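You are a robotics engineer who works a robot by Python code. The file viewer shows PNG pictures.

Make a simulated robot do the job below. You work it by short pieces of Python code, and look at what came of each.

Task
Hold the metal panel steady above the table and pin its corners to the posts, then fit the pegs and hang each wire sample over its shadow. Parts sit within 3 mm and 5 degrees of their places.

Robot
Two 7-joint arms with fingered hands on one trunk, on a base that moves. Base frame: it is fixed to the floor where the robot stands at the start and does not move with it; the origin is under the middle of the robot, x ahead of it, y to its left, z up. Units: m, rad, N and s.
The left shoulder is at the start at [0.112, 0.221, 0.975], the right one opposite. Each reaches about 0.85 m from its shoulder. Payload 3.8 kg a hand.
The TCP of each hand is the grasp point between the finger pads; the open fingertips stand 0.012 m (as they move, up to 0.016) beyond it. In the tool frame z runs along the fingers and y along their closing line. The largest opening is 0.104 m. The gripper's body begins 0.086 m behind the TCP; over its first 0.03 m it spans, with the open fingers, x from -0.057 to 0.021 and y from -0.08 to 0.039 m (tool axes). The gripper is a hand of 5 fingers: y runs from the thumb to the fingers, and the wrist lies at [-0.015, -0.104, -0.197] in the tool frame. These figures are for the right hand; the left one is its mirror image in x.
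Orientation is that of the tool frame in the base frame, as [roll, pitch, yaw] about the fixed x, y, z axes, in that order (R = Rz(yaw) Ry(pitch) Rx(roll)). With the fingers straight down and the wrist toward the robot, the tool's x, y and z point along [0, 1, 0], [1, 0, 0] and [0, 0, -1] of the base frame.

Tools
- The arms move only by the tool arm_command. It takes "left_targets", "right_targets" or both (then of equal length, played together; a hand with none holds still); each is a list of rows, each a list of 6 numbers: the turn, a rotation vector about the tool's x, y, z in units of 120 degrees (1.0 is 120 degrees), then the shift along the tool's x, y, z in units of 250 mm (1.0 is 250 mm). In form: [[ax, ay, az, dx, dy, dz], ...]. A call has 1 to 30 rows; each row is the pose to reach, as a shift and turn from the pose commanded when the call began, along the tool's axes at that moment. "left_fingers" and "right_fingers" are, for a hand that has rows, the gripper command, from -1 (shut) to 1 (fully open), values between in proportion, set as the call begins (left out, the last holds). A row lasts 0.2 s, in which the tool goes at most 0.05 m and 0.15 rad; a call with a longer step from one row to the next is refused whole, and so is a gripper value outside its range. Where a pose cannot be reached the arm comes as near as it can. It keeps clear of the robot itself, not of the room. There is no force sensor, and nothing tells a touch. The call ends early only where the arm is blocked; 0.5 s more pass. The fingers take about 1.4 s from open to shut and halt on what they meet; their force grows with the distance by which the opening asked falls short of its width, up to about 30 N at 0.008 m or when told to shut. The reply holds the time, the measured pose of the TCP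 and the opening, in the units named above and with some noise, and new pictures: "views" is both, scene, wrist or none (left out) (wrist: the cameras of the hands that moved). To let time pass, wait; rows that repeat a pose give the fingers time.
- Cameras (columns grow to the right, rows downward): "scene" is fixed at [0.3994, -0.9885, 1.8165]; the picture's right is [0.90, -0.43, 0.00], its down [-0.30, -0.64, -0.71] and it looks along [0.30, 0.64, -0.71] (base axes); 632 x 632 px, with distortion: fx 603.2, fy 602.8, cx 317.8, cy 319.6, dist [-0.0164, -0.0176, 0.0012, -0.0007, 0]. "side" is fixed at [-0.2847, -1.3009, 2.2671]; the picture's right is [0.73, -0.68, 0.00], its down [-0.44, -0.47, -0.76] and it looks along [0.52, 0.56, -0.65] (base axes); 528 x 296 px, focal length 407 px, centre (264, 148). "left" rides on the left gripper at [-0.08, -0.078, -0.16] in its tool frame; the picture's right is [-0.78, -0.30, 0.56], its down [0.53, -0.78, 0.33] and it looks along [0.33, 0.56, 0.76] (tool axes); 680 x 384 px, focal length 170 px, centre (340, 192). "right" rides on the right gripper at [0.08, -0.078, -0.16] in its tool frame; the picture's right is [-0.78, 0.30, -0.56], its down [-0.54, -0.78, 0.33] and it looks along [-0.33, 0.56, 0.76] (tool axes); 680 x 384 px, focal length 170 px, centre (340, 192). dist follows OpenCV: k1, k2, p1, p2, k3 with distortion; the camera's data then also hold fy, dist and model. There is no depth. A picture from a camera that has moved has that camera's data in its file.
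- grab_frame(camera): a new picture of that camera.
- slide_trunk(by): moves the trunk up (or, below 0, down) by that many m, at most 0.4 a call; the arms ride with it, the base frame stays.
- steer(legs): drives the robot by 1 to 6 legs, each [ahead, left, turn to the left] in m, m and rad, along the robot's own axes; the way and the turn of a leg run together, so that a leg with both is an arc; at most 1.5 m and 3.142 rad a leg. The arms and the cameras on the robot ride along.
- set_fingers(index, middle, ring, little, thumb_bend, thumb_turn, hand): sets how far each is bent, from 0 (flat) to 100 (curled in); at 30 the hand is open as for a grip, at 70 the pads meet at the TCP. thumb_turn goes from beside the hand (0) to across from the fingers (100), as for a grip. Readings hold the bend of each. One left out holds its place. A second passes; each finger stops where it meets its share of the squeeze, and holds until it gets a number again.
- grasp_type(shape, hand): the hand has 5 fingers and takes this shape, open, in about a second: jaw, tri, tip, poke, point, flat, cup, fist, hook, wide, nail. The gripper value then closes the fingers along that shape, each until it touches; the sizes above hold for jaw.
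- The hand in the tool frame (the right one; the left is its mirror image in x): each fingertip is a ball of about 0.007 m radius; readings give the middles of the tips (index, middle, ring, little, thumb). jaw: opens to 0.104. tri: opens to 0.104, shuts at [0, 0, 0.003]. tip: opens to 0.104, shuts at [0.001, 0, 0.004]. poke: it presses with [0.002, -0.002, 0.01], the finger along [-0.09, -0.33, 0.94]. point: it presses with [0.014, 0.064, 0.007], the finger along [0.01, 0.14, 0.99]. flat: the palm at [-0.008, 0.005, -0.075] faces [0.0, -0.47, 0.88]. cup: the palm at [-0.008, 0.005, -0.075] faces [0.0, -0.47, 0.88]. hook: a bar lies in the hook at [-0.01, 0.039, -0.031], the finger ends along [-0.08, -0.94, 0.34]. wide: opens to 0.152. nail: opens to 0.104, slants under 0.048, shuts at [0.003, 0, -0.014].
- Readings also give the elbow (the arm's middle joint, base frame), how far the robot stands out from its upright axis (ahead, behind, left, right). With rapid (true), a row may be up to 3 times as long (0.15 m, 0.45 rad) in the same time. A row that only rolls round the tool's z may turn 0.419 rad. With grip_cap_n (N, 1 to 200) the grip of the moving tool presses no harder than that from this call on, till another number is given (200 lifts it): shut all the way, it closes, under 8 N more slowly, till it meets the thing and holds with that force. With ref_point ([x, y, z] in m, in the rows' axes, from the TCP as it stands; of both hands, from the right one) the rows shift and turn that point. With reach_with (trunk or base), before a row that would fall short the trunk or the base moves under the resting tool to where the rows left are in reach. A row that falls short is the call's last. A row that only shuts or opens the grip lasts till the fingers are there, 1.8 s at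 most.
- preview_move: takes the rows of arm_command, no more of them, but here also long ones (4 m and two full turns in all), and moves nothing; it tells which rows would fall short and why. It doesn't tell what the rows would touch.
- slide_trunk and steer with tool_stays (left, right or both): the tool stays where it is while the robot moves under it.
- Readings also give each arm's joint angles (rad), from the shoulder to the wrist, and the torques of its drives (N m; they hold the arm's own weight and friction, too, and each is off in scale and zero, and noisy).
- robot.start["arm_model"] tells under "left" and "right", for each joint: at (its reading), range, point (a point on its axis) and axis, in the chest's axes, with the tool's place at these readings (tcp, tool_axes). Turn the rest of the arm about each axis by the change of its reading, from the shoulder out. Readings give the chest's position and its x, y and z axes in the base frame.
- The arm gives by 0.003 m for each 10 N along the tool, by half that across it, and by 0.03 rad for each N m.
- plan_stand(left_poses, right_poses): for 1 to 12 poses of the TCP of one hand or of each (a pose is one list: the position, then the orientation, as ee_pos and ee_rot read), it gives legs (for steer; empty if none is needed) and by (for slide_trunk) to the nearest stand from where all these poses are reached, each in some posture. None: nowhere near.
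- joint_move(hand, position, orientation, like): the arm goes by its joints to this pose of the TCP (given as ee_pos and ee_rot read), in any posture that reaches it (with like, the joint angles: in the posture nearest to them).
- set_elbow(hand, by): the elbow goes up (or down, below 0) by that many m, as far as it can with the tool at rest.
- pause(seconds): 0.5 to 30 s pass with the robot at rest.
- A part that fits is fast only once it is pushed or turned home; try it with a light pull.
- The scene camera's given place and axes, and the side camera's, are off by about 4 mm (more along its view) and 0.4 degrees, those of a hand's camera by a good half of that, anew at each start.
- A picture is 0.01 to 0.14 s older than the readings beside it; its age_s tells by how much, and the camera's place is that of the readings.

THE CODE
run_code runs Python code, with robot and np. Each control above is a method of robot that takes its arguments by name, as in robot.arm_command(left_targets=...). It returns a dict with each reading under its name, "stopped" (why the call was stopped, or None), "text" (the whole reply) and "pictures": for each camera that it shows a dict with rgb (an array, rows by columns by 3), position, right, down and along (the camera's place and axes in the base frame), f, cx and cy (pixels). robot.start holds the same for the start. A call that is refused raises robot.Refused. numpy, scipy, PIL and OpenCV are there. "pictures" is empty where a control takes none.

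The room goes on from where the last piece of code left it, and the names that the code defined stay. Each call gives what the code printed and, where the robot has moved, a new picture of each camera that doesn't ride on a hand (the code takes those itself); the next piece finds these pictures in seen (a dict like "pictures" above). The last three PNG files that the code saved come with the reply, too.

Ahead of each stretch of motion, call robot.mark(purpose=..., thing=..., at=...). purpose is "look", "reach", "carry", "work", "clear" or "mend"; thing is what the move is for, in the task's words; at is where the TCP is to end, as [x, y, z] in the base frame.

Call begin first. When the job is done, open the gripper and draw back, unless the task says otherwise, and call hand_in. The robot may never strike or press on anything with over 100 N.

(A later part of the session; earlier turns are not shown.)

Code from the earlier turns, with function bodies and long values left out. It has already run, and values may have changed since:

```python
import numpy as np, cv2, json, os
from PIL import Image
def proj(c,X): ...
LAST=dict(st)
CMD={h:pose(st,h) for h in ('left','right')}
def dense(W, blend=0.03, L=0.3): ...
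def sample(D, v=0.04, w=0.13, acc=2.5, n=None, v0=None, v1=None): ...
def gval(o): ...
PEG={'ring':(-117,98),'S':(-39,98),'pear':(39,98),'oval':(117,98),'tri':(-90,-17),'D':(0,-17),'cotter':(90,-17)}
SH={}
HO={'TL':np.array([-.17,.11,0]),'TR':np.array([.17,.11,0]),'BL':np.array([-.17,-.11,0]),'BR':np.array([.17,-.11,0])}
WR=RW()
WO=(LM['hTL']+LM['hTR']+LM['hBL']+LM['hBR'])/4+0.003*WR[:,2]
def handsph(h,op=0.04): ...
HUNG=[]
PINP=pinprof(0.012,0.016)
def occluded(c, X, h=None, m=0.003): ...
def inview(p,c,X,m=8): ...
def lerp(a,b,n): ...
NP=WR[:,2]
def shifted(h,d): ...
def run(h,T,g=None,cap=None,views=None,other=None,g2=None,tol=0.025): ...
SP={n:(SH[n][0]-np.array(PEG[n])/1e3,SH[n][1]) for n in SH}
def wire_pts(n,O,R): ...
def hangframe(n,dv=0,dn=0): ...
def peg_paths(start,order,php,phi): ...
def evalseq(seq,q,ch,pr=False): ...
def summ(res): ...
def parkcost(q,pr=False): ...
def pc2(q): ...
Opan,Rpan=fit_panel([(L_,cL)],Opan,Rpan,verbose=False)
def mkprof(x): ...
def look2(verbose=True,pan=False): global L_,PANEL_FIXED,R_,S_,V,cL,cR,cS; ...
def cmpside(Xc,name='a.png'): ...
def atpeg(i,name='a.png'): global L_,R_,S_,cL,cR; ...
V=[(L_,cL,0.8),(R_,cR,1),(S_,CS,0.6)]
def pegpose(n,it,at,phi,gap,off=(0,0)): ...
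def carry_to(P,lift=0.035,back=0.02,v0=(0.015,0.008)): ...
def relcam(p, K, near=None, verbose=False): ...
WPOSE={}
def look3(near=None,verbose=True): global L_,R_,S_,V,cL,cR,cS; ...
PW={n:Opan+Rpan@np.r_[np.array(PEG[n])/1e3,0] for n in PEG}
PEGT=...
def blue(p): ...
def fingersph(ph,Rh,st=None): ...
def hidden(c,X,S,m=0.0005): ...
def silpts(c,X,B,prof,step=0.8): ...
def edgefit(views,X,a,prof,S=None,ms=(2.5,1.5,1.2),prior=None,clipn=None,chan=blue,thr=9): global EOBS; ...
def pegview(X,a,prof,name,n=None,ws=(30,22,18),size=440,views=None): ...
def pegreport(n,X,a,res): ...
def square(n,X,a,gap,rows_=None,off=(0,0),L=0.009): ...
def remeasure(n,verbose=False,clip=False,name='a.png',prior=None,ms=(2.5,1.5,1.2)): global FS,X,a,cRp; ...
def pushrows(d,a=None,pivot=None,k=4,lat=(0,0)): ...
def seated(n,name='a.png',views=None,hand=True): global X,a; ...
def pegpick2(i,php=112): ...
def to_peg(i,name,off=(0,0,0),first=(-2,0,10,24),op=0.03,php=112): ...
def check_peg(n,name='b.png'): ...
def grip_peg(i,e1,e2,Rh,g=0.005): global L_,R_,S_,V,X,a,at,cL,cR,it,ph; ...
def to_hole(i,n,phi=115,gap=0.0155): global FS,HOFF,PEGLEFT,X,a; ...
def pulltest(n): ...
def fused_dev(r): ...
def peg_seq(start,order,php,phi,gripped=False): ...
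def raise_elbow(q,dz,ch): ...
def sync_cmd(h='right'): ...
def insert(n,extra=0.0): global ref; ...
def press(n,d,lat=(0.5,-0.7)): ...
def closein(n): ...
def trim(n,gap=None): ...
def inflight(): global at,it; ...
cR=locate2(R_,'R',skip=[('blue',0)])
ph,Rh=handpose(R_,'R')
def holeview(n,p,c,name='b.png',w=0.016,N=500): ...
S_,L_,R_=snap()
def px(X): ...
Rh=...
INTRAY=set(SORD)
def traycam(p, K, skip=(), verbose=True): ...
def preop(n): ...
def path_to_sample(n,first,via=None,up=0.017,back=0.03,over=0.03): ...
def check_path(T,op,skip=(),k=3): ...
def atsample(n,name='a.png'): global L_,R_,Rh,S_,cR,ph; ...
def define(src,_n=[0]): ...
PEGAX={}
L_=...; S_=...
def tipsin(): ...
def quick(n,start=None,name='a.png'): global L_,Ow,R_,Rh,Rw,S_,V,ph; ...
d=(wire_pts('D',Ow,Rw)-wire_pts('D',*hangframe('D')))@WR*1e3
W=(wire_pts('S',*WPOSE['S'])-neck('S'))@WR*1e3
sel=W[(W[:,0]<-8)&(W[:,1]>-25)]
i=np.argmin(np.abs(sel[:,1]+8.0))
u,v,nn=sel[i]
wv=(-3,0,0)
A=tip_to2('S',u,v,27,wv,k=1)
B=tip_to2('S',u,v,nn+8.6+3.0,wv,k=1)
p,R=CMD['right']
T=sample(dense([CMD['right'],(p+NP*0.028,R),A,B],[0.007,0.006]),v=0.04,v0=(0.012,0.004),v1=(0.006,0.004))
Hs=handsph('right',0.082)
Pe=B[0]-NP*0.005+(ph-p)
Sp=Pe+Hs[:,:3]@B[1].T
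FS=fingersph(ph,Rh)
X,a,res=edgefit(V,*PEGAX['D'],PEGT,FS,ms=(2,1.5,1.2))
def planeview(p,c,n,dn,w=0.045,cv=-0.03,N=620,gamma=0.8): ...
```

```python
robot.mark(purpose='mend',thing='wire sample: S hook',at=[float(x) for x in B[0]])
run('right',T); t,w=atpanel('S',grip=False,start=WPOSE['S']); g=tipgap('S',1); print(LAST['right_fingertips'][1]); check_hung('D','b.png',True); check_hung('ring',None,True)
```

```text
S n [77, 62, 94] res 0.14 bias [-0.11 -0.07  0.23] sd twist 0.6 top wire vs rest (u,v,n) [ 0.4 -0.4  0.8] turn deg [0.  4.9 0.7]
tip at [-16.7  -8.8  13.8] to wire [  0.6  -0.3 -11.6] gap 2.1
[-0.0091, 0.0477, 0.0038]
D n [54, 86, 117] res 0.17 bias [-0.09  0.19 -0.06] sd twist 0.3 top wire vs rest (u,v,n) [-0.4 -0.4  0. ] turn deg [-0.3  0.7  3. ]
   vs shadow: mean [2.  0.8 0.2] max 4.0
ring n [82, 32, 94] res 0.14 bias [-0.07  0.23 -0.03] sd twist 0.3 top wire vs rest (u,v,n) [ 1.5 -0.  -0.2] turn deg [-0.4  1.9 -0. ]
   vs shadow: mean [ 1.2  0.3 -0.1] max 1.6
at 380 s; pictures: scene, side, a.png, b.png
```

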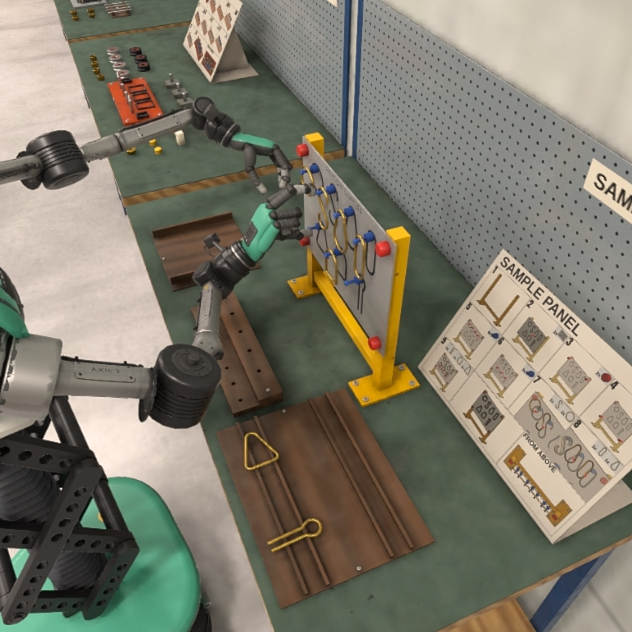

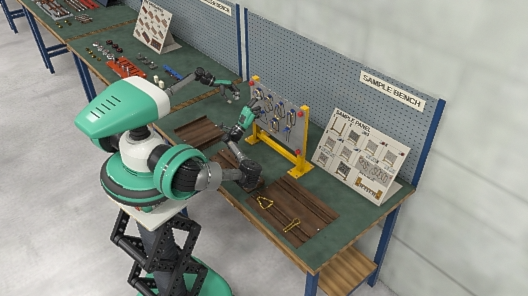

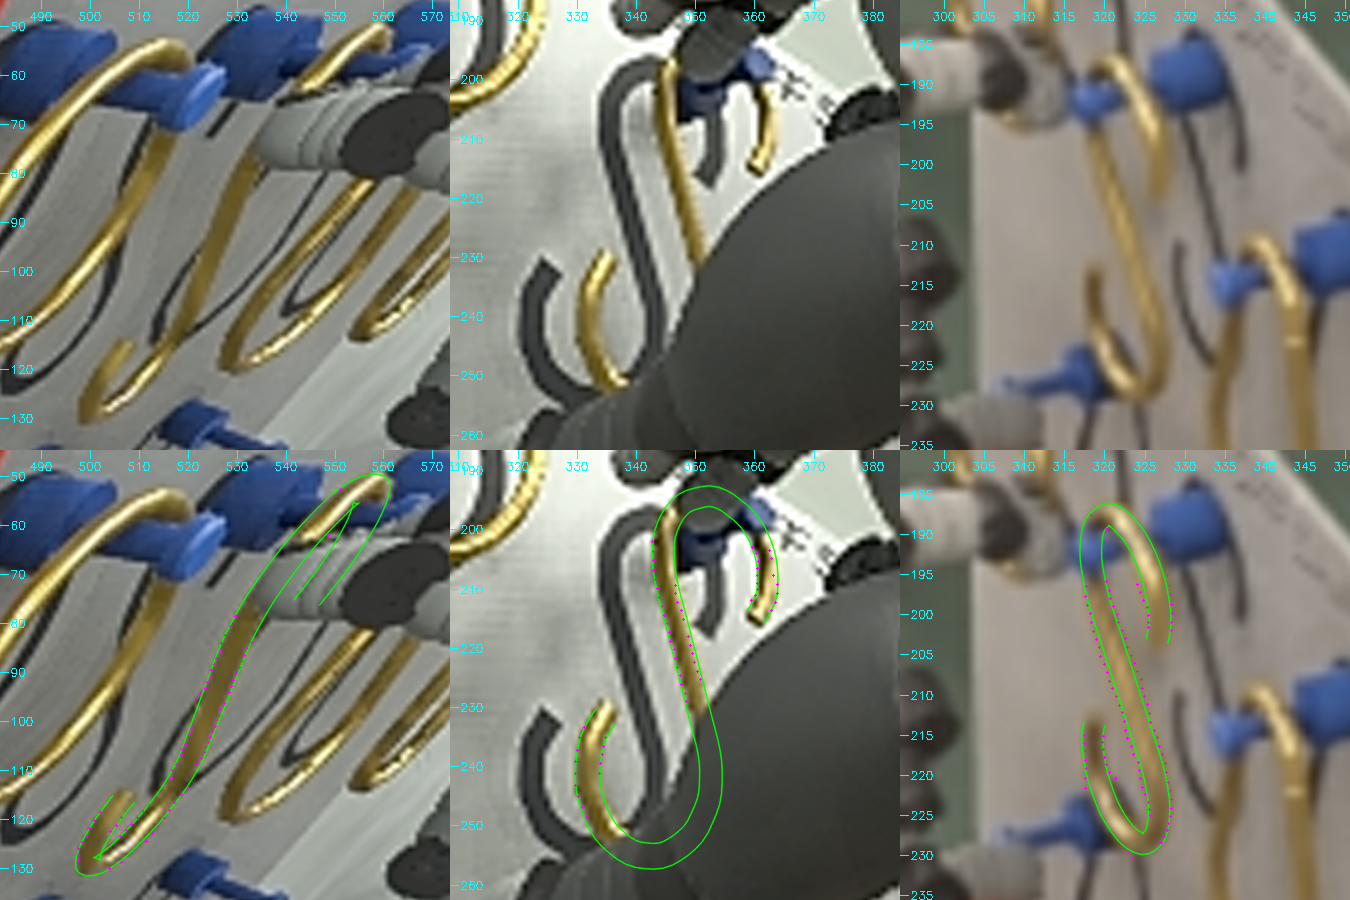

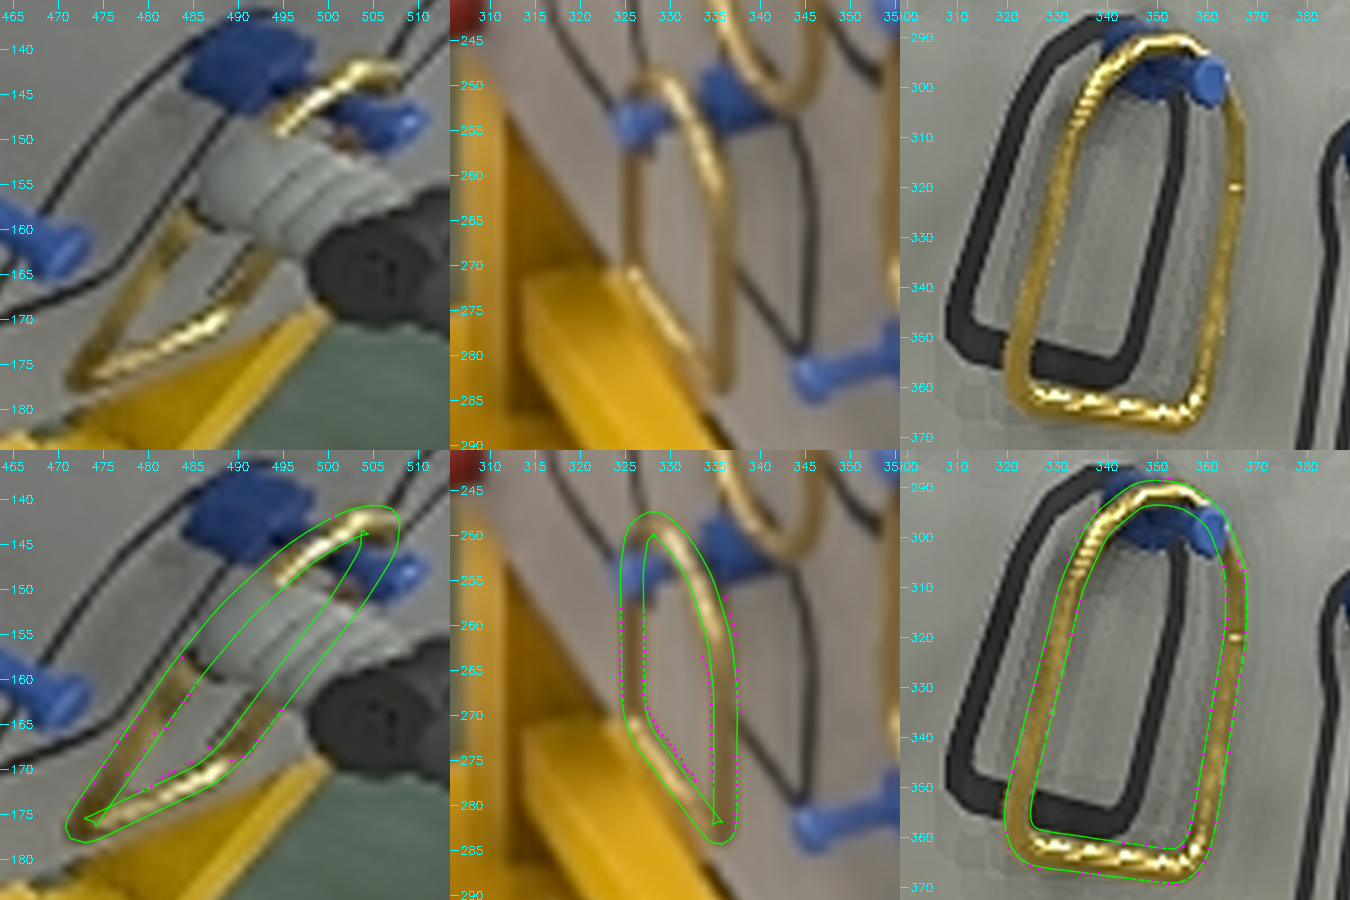

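```python
run('right',lerp(CMD['right'],shifted('right',[0.3,0,-2.4]),3)); t,w=atpanel('S',grip=False,start=(Ow,Rw)); g=tipgap('S',1); print(LAST['right_fingertips'][1])
```

```text
S n [86, 49, 91] res 0.14 bias [-0.1  -0.06  0.21] sd twist 0.7 top wire vs rest (u,v,n) [ 1.3 -0.4  0.9] turn deg [ 0.1 -1.5 -0.6]
tip at [-17.6 -10.   11. ] to wire [  1.8  -0.9 -10.7] gap 1.3
[-0.0091, 0.0477, 0.0038]
at 381 s; pictures: scene, side, a.png
```

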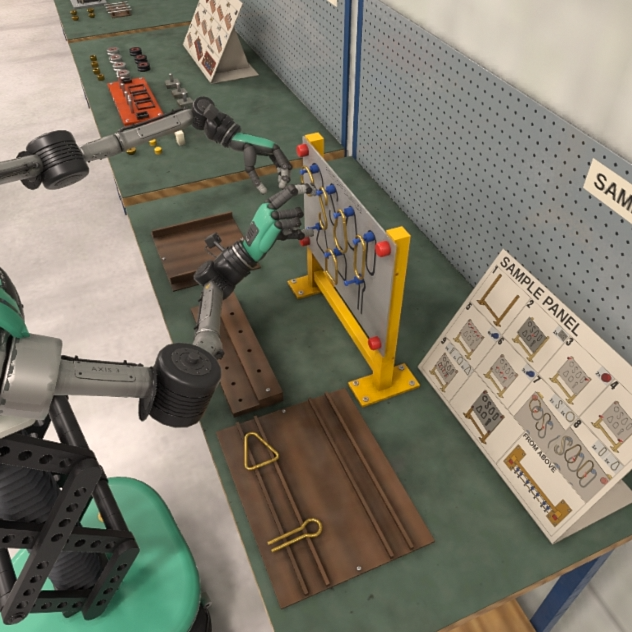

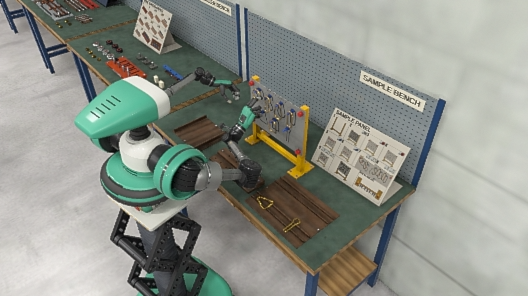

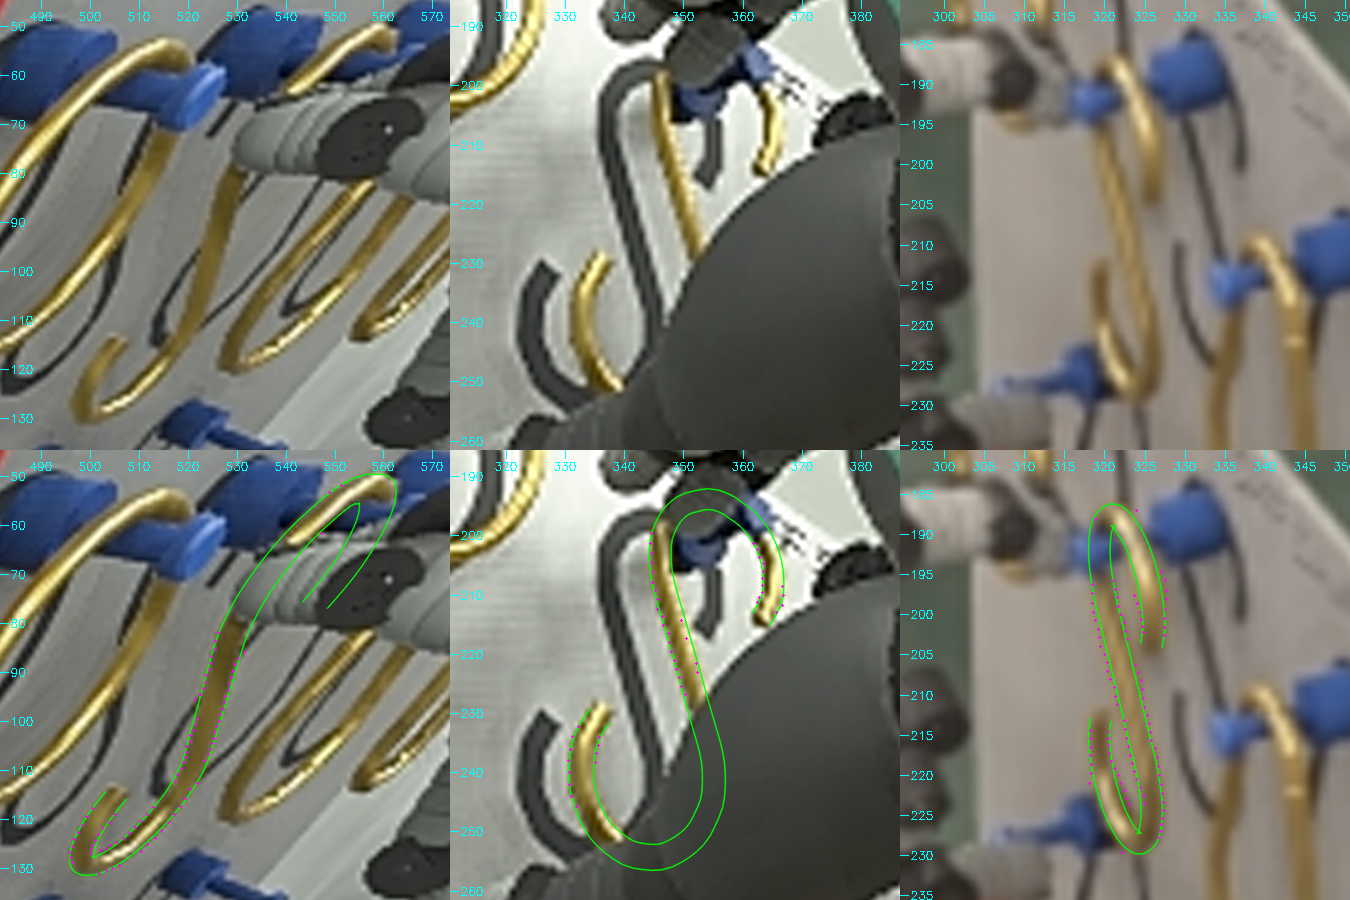

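```python
WPOSE['S']=(Ow.copy(),Rw.copy())
W=(wire_pts('D',*WPOSE['D'])-neck('D'))@WR*1e3; sel=W[W[:,0]>20]; i=np.argmin(np.abs(sel[:,1]+46)); u,v,nn=sel[i]; print(sel[i])
wv=(-19,0,0)
A=tip_to2('D',u+13,v+4,nn+27,wv,k=0); B=tip_to2('D',u+13,v,nn,wv,k=0); p,R=CMD['right']
print('tool z',np.round(B[1][:,2],2))
T=sample(dense([CMD['right'],(p+NP*0.024,R),A,B],[0.01,0.008]),v=0.04,v0=(0.008,0.002),v1=(0.008,0.004))
c,ok=check_path(T,0.082,skip=('HD',),k=2)
Hs=handsph('right',0.082); off=ph-p
for n in HUNG:
    Wn=wire_pts(n,*WPOSE[n]); dd=[(np.linalg.norm((P_+off+Hs[:,:3]@R_h.T)[:,None]-Wn[None],axis=2)-Hs[:,3:4]-0.0025).min()*1e3 for P_,R_h in T]; print(n,np.round(dd).astype(int))
print(np.round([(t[0]+off+t[1]@np.array(LAST['right_fingertips'][0])-neck('D'))@WR*1e3 for t in T]))
```

```text
[ 26.3439 -46.5362  -0.0615]
tool z [ 0.93 -0.03 -0.38]
 n 12 end [ 0.93  0.63 -1.55  1.53 -0.95 -1.32  2.06] margin 0.54 maxdq 0.06 travel 1.5 min|j6| 1.32 err 0.0000 elbow [ 0.42 -0.49  1.12]
clear mm: PD 11@4, PS 15@0, panel 15@9, HS 21@0, Hpear 22@3, Hring 25@0
every row is in reach
right fingertips at the last pose, as now bent (base frame): [[0.813, -0.211, 1.048], [0.812, -0.229, 1.048], [0.735, -0.242, 1.02], [0.729, -0.252, 1.021], [0.775, -0.218, 0.959
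ring [ 11  14  25  36  59  89 121 150 161 159 158 158]
S [ 2  7 19 23 21 25 52 82 90 86 85 85]
oval [119 121 125 114  98  89  83  80  77  72  71  71]
pear [45 49 59 56 34 28 39 60 62 56 55 54]
D [42 44 50 42 38 27 19 18 12  5  4  4]
[[-75. 106.  12.]
 [-75. 106.  17.]
 [-75. 105.  30.]
 [-59.  86.  34.]
 [-37.  57.  32.]
 [-14.  27.  30.]
 [  8.  -2.  29.]
 [ 30. -31.  28.]
 [ 39. -44.  17.]
 [ 39. -46.   6.]
 [ 39. -46.   1.]
 [ 39. -47.   0.]]
at 381 s; pictures: scene, side
```

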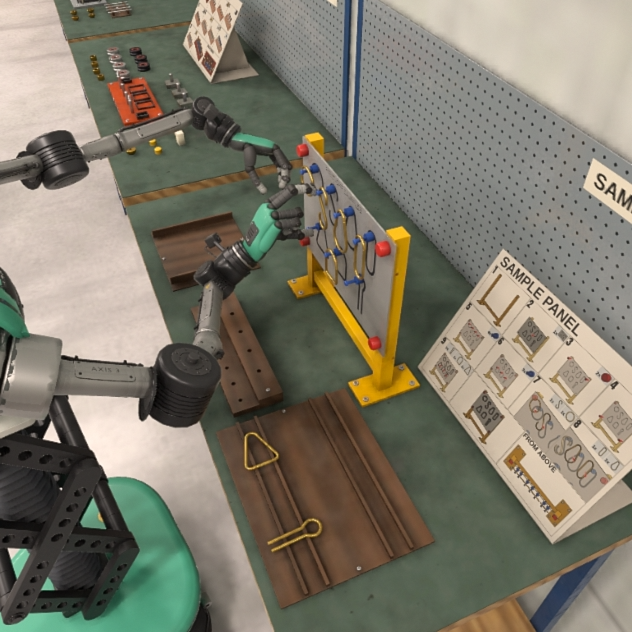

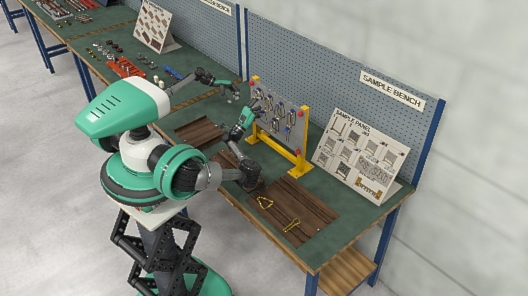

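```python
robot.mark(purpose='mend',thing='wire sample: D ring',at=[float(x) for x in B[0]])
run('right',T); t,w=atpanel('D',grip=False,start=WPOSE['D']); g=tipgap('D',0); check_hung('S',None,True); check_hung('pear',None,True)
```

```text
D n [83, 105, 81] res 0.15 bias [-0.07  0.02  0.21] sd twist 0.5 top wire vs rest (u,v,n) [-0.2 -0.  -0.1] turn deg [-0.4  1.1  2.7]
tip at [ 40.9 -45.7   2.5] to wire [-14.6  -0.7  -2.7] gap 5.4
S n [113, 89, 92] res 0.18 bias [-0.1   0.21 -0.01] sd twist 0.5 top wire vs rest (u,v,n) [ 1.4 -0.3  1. ] turn deg [-0.  -1.8 -0.9]
   vs shadow: mean [ 1.  -0.3  1. ] max 2.2
pear n [138, 120, 109] res 0.16 bias [-0.11  0.18 -0.02] sd twist 0.3 top wire vs rest (u,v,n) [0.3 0.3 0.3] turn deg [ 0.5  0.9 -0.3]
   vs shadow: mean [-0.2  0.3 -0.1] max 0.8
at 384 s; pictures: scene, side, a.png
```

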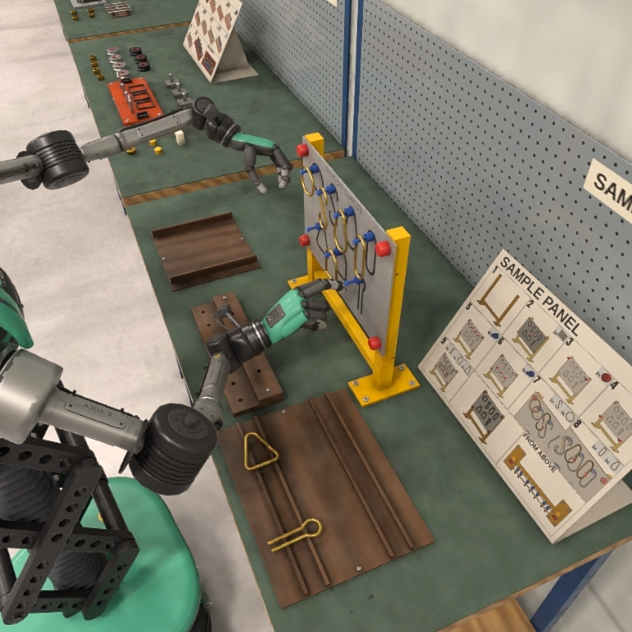

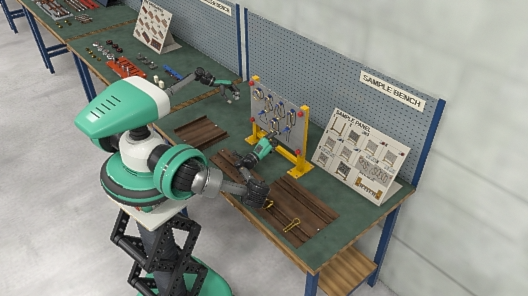

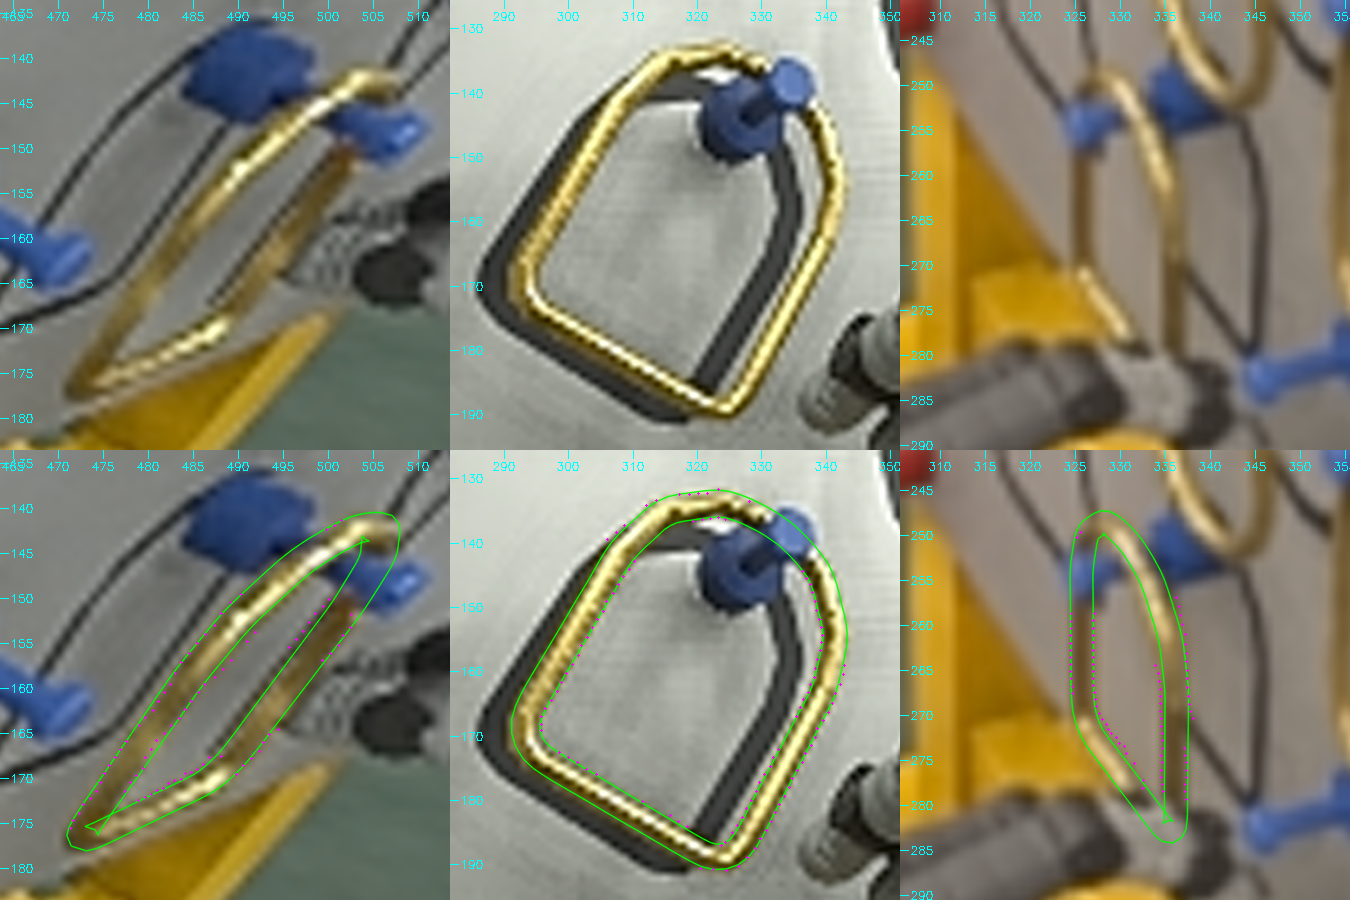

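```python
run('right',[shifted('right',d) for d in ([-1.0,0,-1.8],[-2.8,0,-3.6],[-4.4,0,-4.0],[-5.7,0,-4.0],[-6.5,0,-4.0])]); t,w=atpanel('D',grip=False,start=(Ow,Rw)); g=tipgap('D',0)
d=(wire_pts('D',Ow,Rw)-wire_pts('D',*hangframe('D')))@WR*1e3; print('vs shadow mean',np.round(d.mean(0),1),'max %.1f'%np.linalg.norm(d,axis=1).max())
```

```text
D n [82, 106, 70] res 0.15 bias [-0.07  0.01  0.21] sd twist 0.5 top wire vs rest (u,v,n) [ 0.1  0.  -0.2] turn deg [-0.4  1.2  2.4]
tip at [ 34.3 -45.2  -1.7] to wire [-8.  -1.3  1.4] gap -1.3
vs shadow mean [2.1 1.1 0. ] max 3.9
at 385 s; pictures: scene, side, a.png
```

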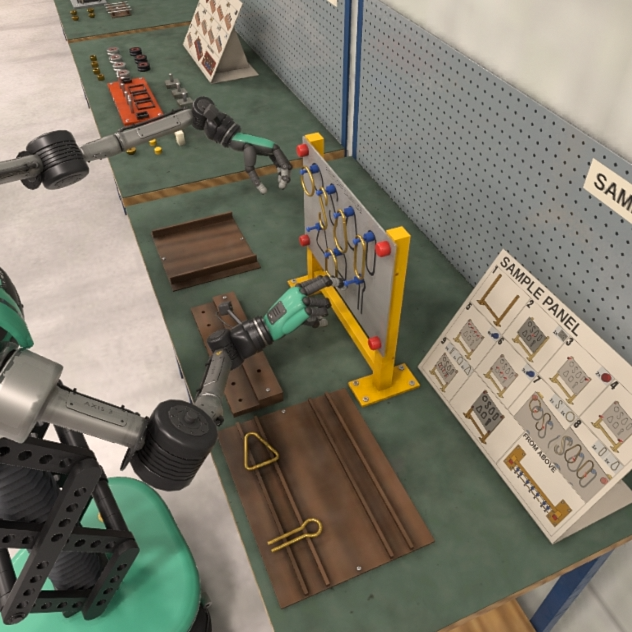

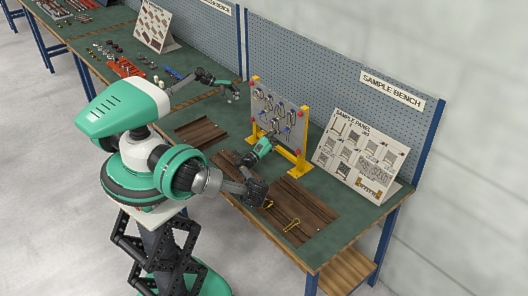

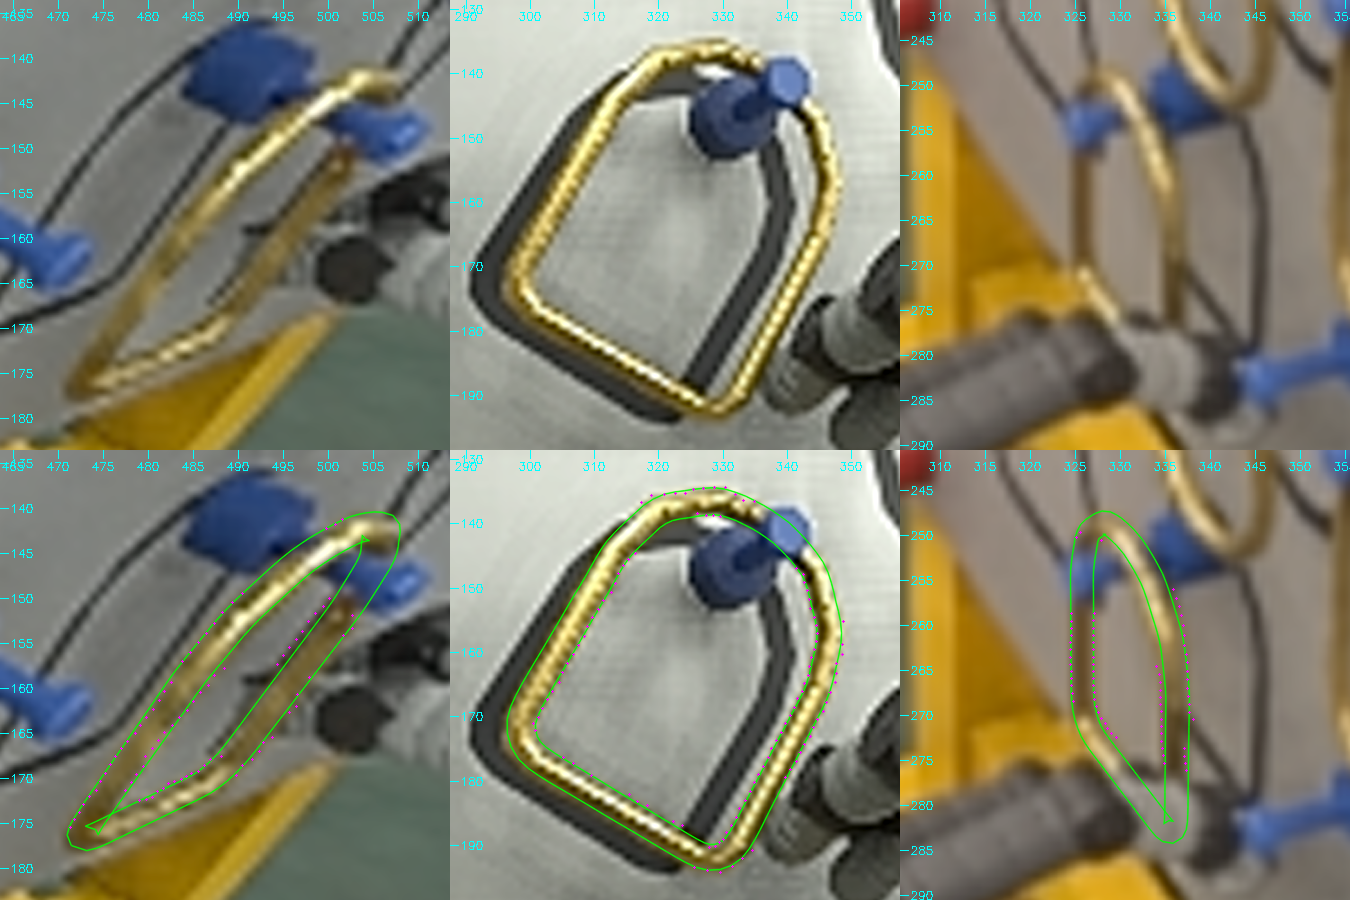

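```python
run('right',lerp(CMD['right'],shifted('right',[-3.6,0,0]),4)); t,w=atpanel('D',grip=False,start=(Ow,Rw)); g=tipgap('D',0)
d=(wire_pts('D',Ow,Rw)-wire_pts('D',*hangframe('D')))@WR*1e3; print('vs shadow mean',np.round(d.mean(0),1),'max %.1f'%np.linalg.norm(d,axis=1).max())
```

```text
D n [82, 78, 69] res 0.14 bias [-0.06 -0.01  0.2 ] sd twist 0.5 top wire vs rest (u,v,n) [-0.3  0.   0.1] turn deg [ 0.1  1.4 -0.9]
tip at [ 30.7 -44.7  -2.4] to wire [-7.8  0.8  1.8] gap -1.4
vs shadow mean [-0.3  1.1  0. ] max 1.7
at 386 s; pictures: scene, side, a.png
```

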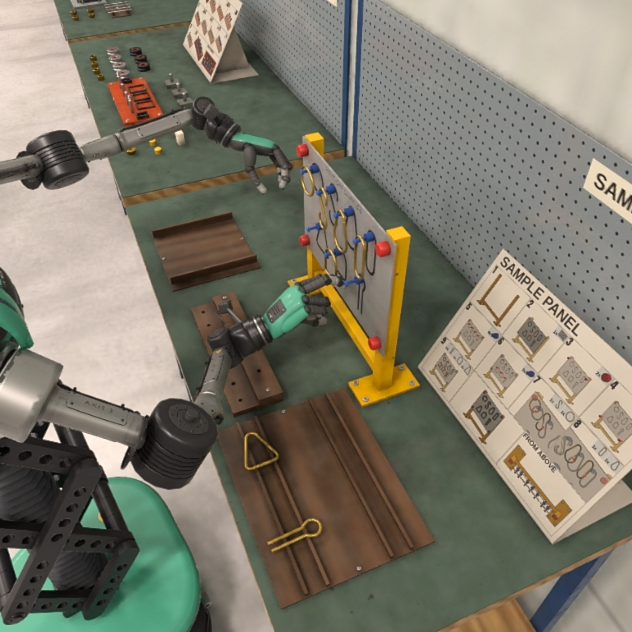

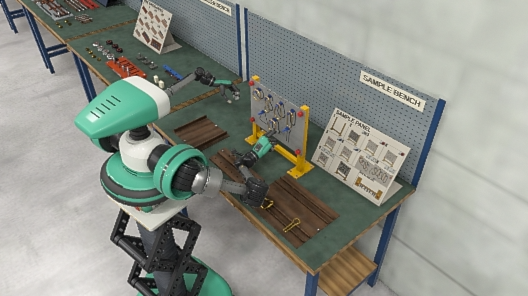

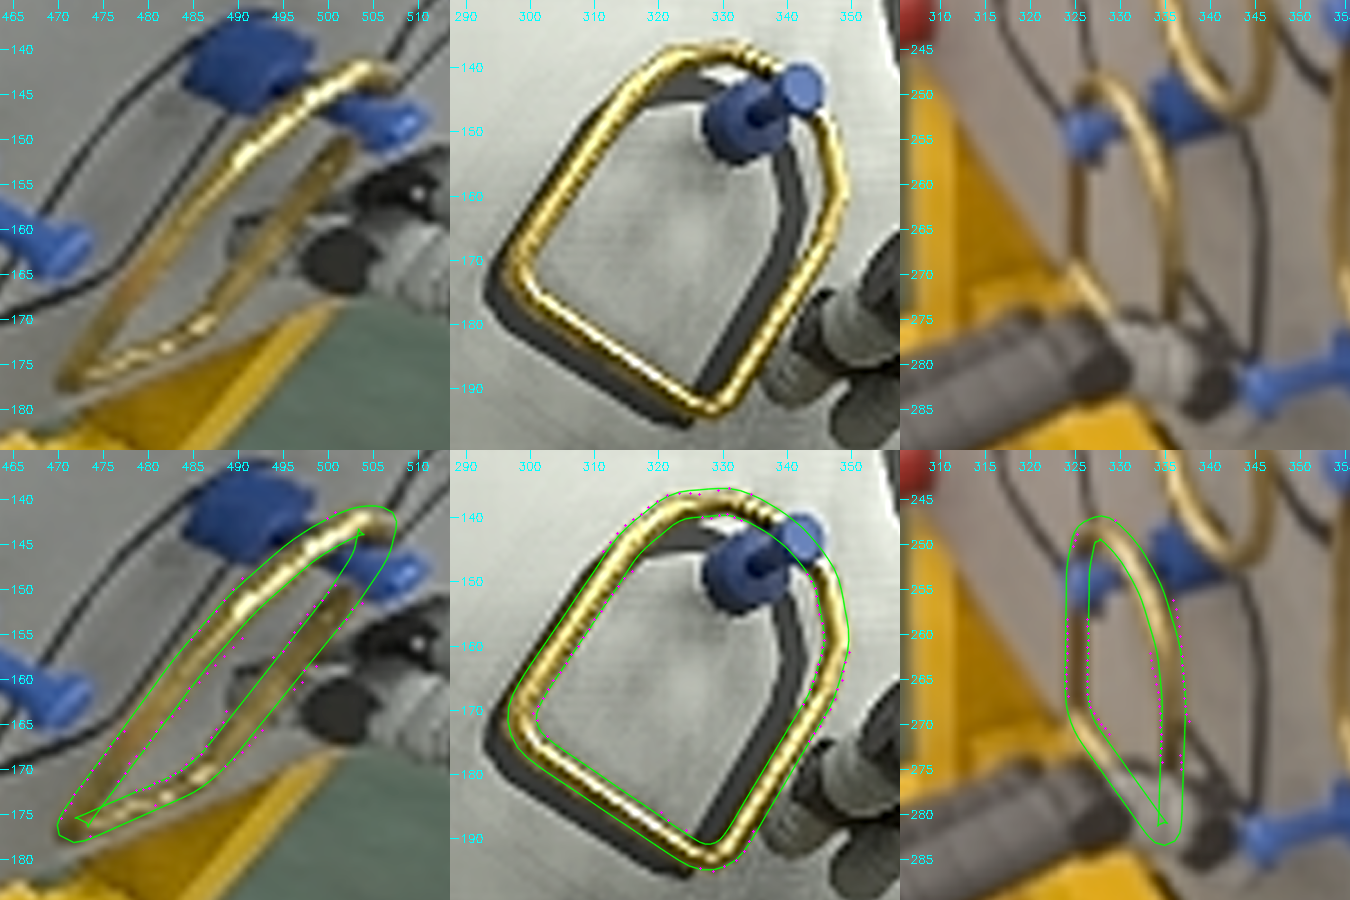

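```python
robot.mark(purpose='clear',thing='wire sample: D ring',at=[float(x) for x in shifted('right',[9,0,12])[0]])
run('right',[shifted('right',d) for d in ([1.5,0,0],[4.5,0,2],[9,0,12])]); t,w=atpanel('D',grip=False,start=(Ow,Rw))
d=(wire_pts('D',Ow,Rw)-wire_pts('D',*hangframe('D')))@WR*1e3; print('vs shadow mean',np.round(d.mean(0),1),'max %.1f'%np.linalg.norm(d,axis=1).max()); WPOSE['D']=(Ow.copy(),Rw.copy())
keep=WPOSE['D']; T=next_sample('D','cotter',go=False,first=(4,),back=0.02,out=0.0); WPOSE['D']=keep
```

```text
D n [73, 108, 81] res 0.15 bias [-0.07  0.03  0.2 ] sd twist 0.5 top wire vs rest (u,v,n) [-0.2  0.1 -0.2] turn deg [-0.3 -0.5  2.4]
vs shadow mean [1.9 1.2 0. ] max 3.7
 n 16 end [ 0.69  1.81 -1.38  2.03  0.61 -0.36  1.12] margin 0.27 maxdq 0.23 travel 6.5 min|j6| 0.36 err 0.0000 elbow [ 0.22 -0.66  1.31]
clear mm: table 24@10, rack 53@0, NBR 70@0, rack2 81@0, panel 85@0, postR 88@0
every row is in reach
right fingertips at the last pose, as now bent (base frame): [[0.606, -0.552, 0.893], [0.607, -0.57, 0.893], [0.552, -0.586, 0.953], [0.551, -0.597, 0.959], [0.51, -0.561, 0.894]
at 387 s; pictures: scene, side, a.png
```

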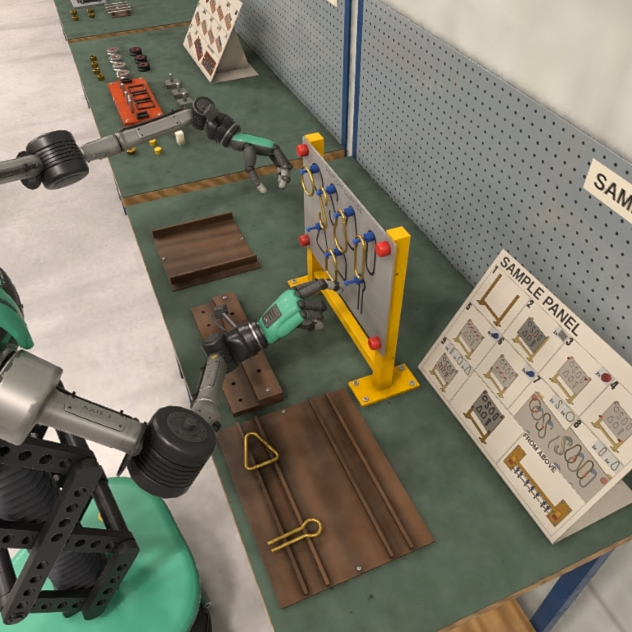

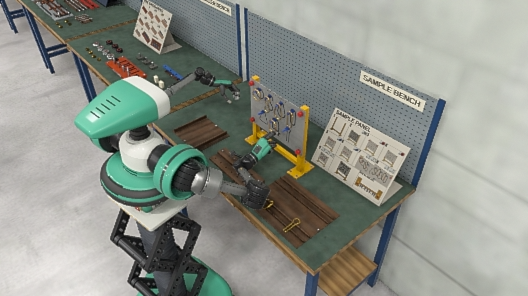

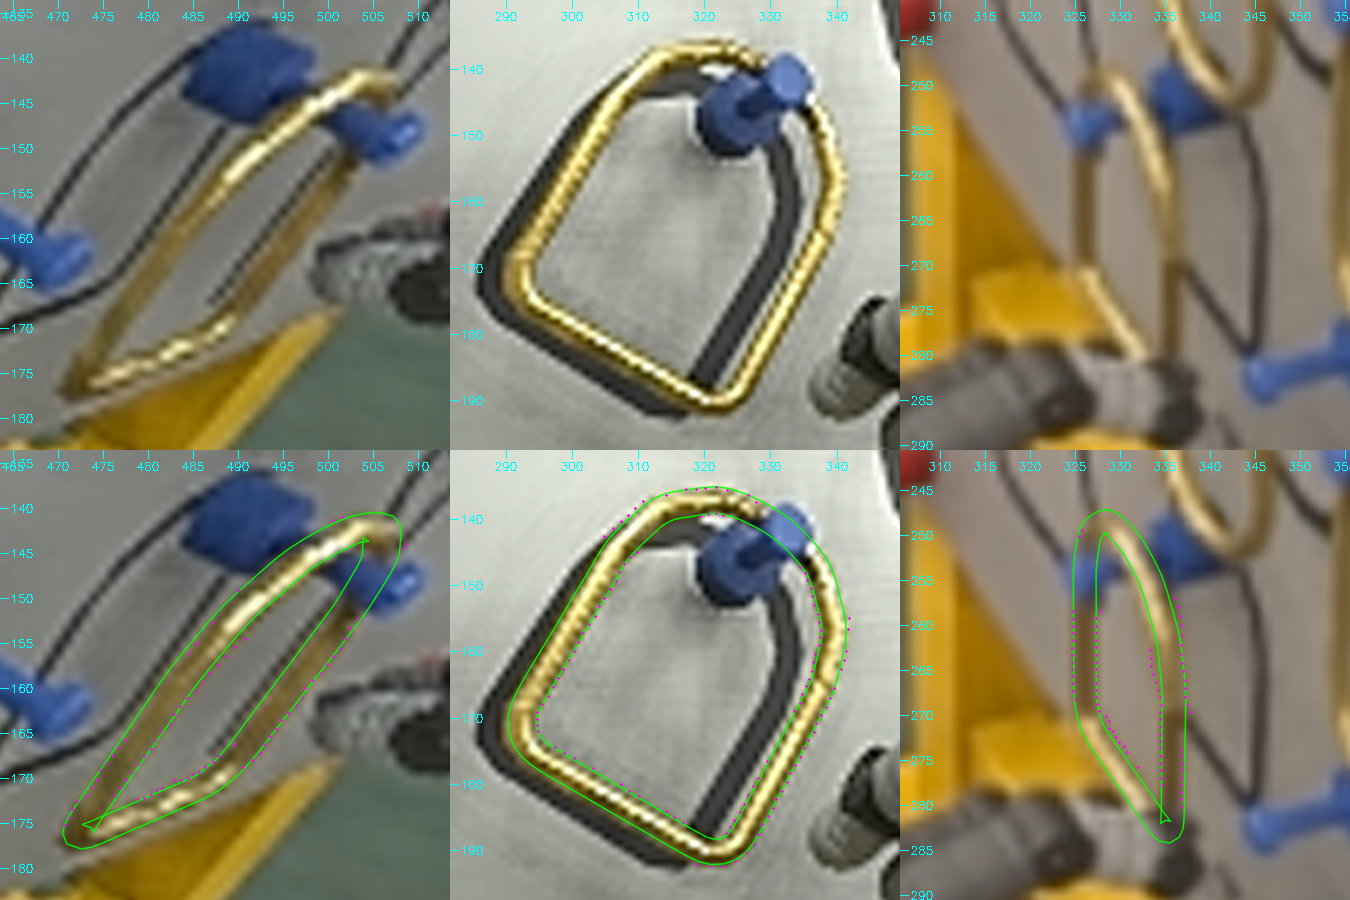

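```python
FS=fingersph(ph,Rh)
for n in ('D','cotter','tri','pear','S'):
    near=PW[n]; vs=[(L_,dict(relcam(L_,'L',near)),0.8),(R_,dict(relcam(R_,'R',near)),1),(S_,dict(relcam(S_,'S',near)),0.7)]
    X,a,res=edgefit(vs,*PEGAX[n],PEGT,FS,ms=(2,1.5,1.2)); nk=X+a*(0.021-(X-PW[n])@NP)
    print(n,[len(o[1]) for o in EOBS],'res %.2f'%res,'base',np.round((X-PW[n])@WR*1e3,2),'axis',np.round(a@WR,3),'neck',np.round((nk-PW[n])@WR*1e3,2),'old neck',np.round((neck(n)-PW[n])@WR*1e3,2))
    if n=='D': pegview(X,a,PEGT,'b.png',n,ws=(20,16,12),views=vs,size=420)
print('panel vs nominal',np.round((Opan-WO)@WR*1e3,2))
c=relcam(R_,'R',PW['D']+WR@[0,-0.03,0])
Image.fromarray(np.hstack([planeview(R_,c,'D',0.0),planeview(R_,c,'D',0.021)])).save('a.png')
```

```text
D [79, 60, 45] res 0.18 base [ 0.06 -0.3   0.65] axis [ 0.021 -0.02   1.   ] neck [ 0.49 -0.7  20.99] old neck [ 0.57 -0.3  21.  ]
cotter [81, 0, 52] res 0.13 base [ 0.47 -0.81 -0.14] axis [-0.007  0.004  1.   ] neck [ 0.32 -0.73 21.  ] old neck [ 0.02 -0.82 21.  ]
tri [86, 79, 40] res 0.11 base [ 0.05 -0.06  0.35] axis [ 0.035 -0.003  0.999] neck [ 0.78 -0.12 20.99] old neck [ 0.73  0.17 21.  ]
pear [107, 69, 62] res 0.28 base [-0.88  0.12  0.75] axis [ 0.032 -0.004  0.999] neck [-0.23  0.05 20.99] old neck [-0.35  0.8  21.  ]
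S [114, 81, 57] res 0.23 base [-0.38  0.18 -0.14] axis [ 0.022 -0.007  1.   ] neck [ 0.09  0.04 20.99] old neck [ 0.36  0.08 21.  ]
panel vs nominal [ 0.64 -1.67  0.11]
at 387 s; pictures: b.png, a.png
```

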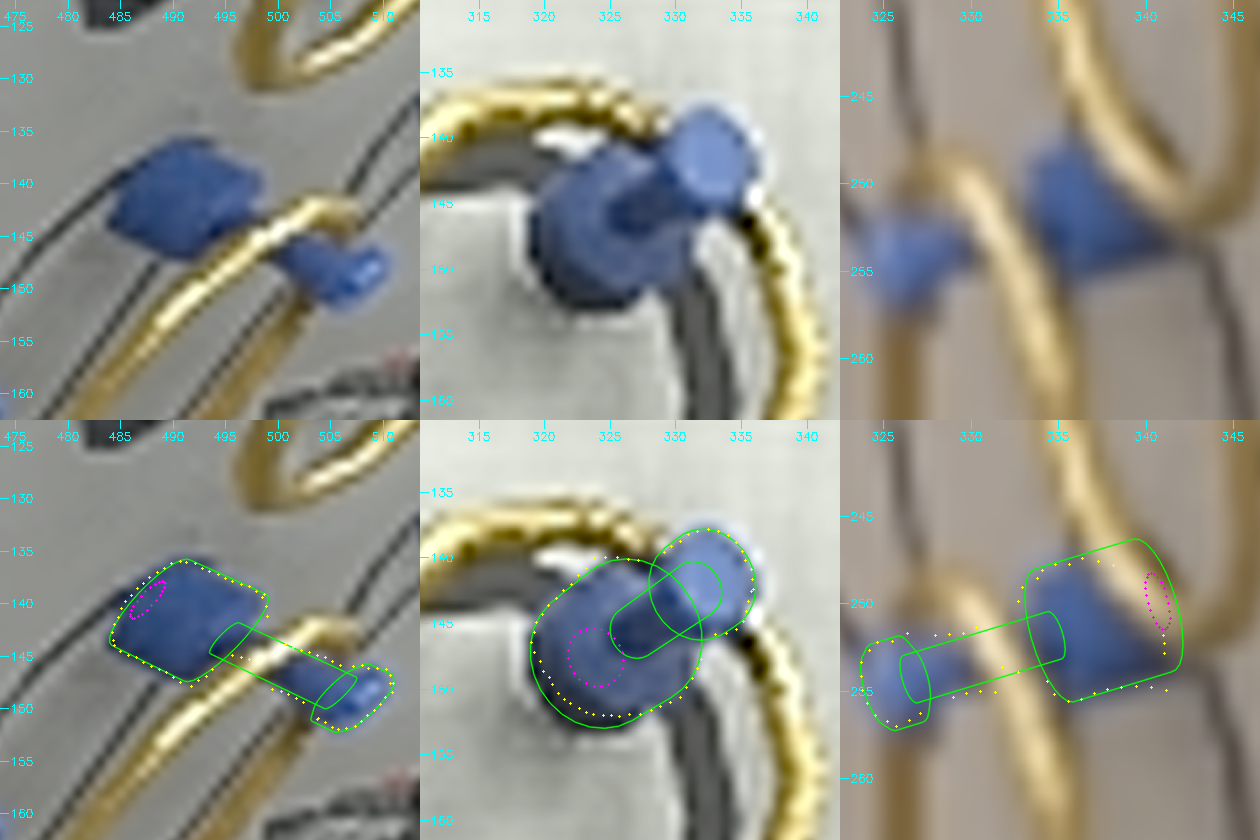

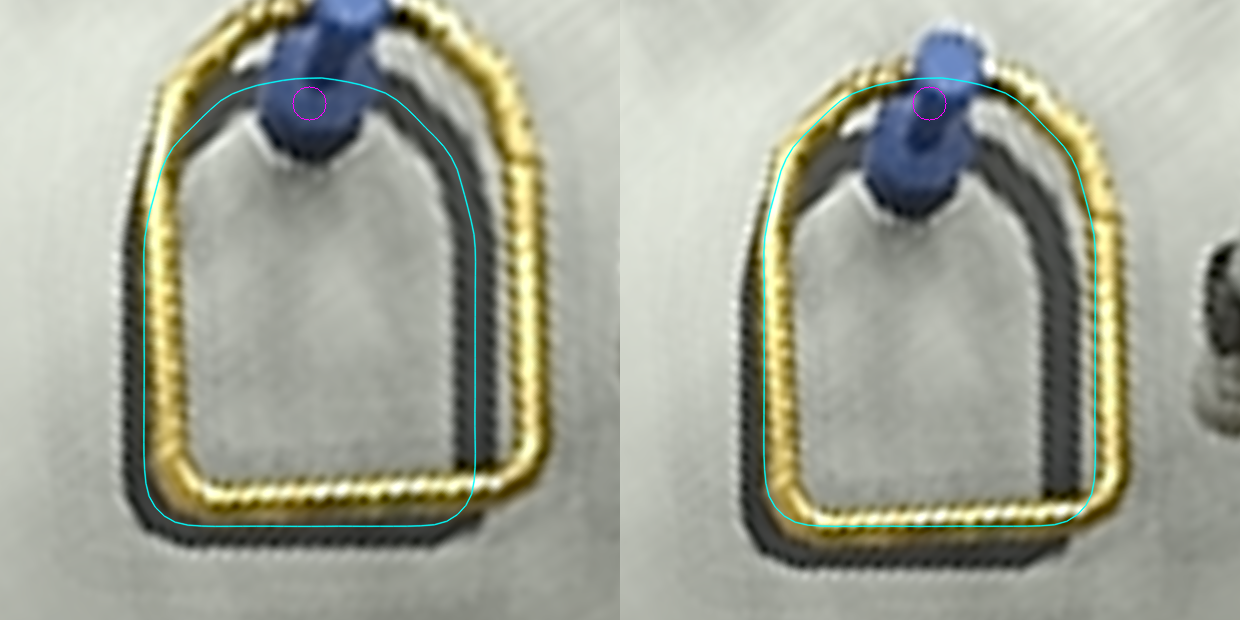

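```python
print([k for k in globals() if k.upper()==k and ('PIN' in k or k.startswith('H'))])
print(PINP, {k:np.round(v*1e3,1) for k,v in HO.items()})
print('red' in globals() and red)
for n in HO:
    Xn=Opan+Rpan@HO[n]; vs=[]
    for p,K,w in ((L_,'L',0.8),(R_,'R',1),(S_,'S',0.8)):
        c=dict(relcam(p,K,Xn))
        if inview(p,c,Xn,10) and not occluded(c,np.array([Xn+NP*0.008]),m=0.006)[0]: vs.append((p,c,w))
    try:
        X,a,res=edgefit(vs,Xn,NP,PINP,None,ms=(3,2,1.5,1.2),chan=red,prior=lambda X,B:np.r_[(X-Xn)@NP/0.0004,(B[:,2]@WR)[:2]/0.02])
        print(n,[kind(v[0]) for v in vs],[len(o[1]) for o in EOBS],'res %.2f'%res,'pin vs panel hole',np.round((X-Xn)@WR*1e3,2),'vs nominal',np.round((X-WO-WR@HO[n])@WR*1e3,2),'axis',np.round(a@WR,3))
    except Exception as e: print(n,'ERR',e)
```

```text
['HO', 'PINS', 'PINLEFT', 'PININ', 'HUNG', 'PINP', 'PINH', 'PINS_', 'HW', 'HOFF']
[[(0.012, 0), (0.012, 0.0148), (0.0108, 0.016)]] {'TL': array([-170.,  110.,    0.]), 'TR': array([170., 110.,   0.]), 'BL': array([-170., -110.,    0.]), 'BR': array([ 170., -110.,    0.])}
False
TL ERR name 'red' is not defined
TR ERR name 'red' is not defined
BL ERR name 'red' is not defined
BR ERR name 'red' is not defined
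at 387 s; pictures: none, as the robot has not moved
```

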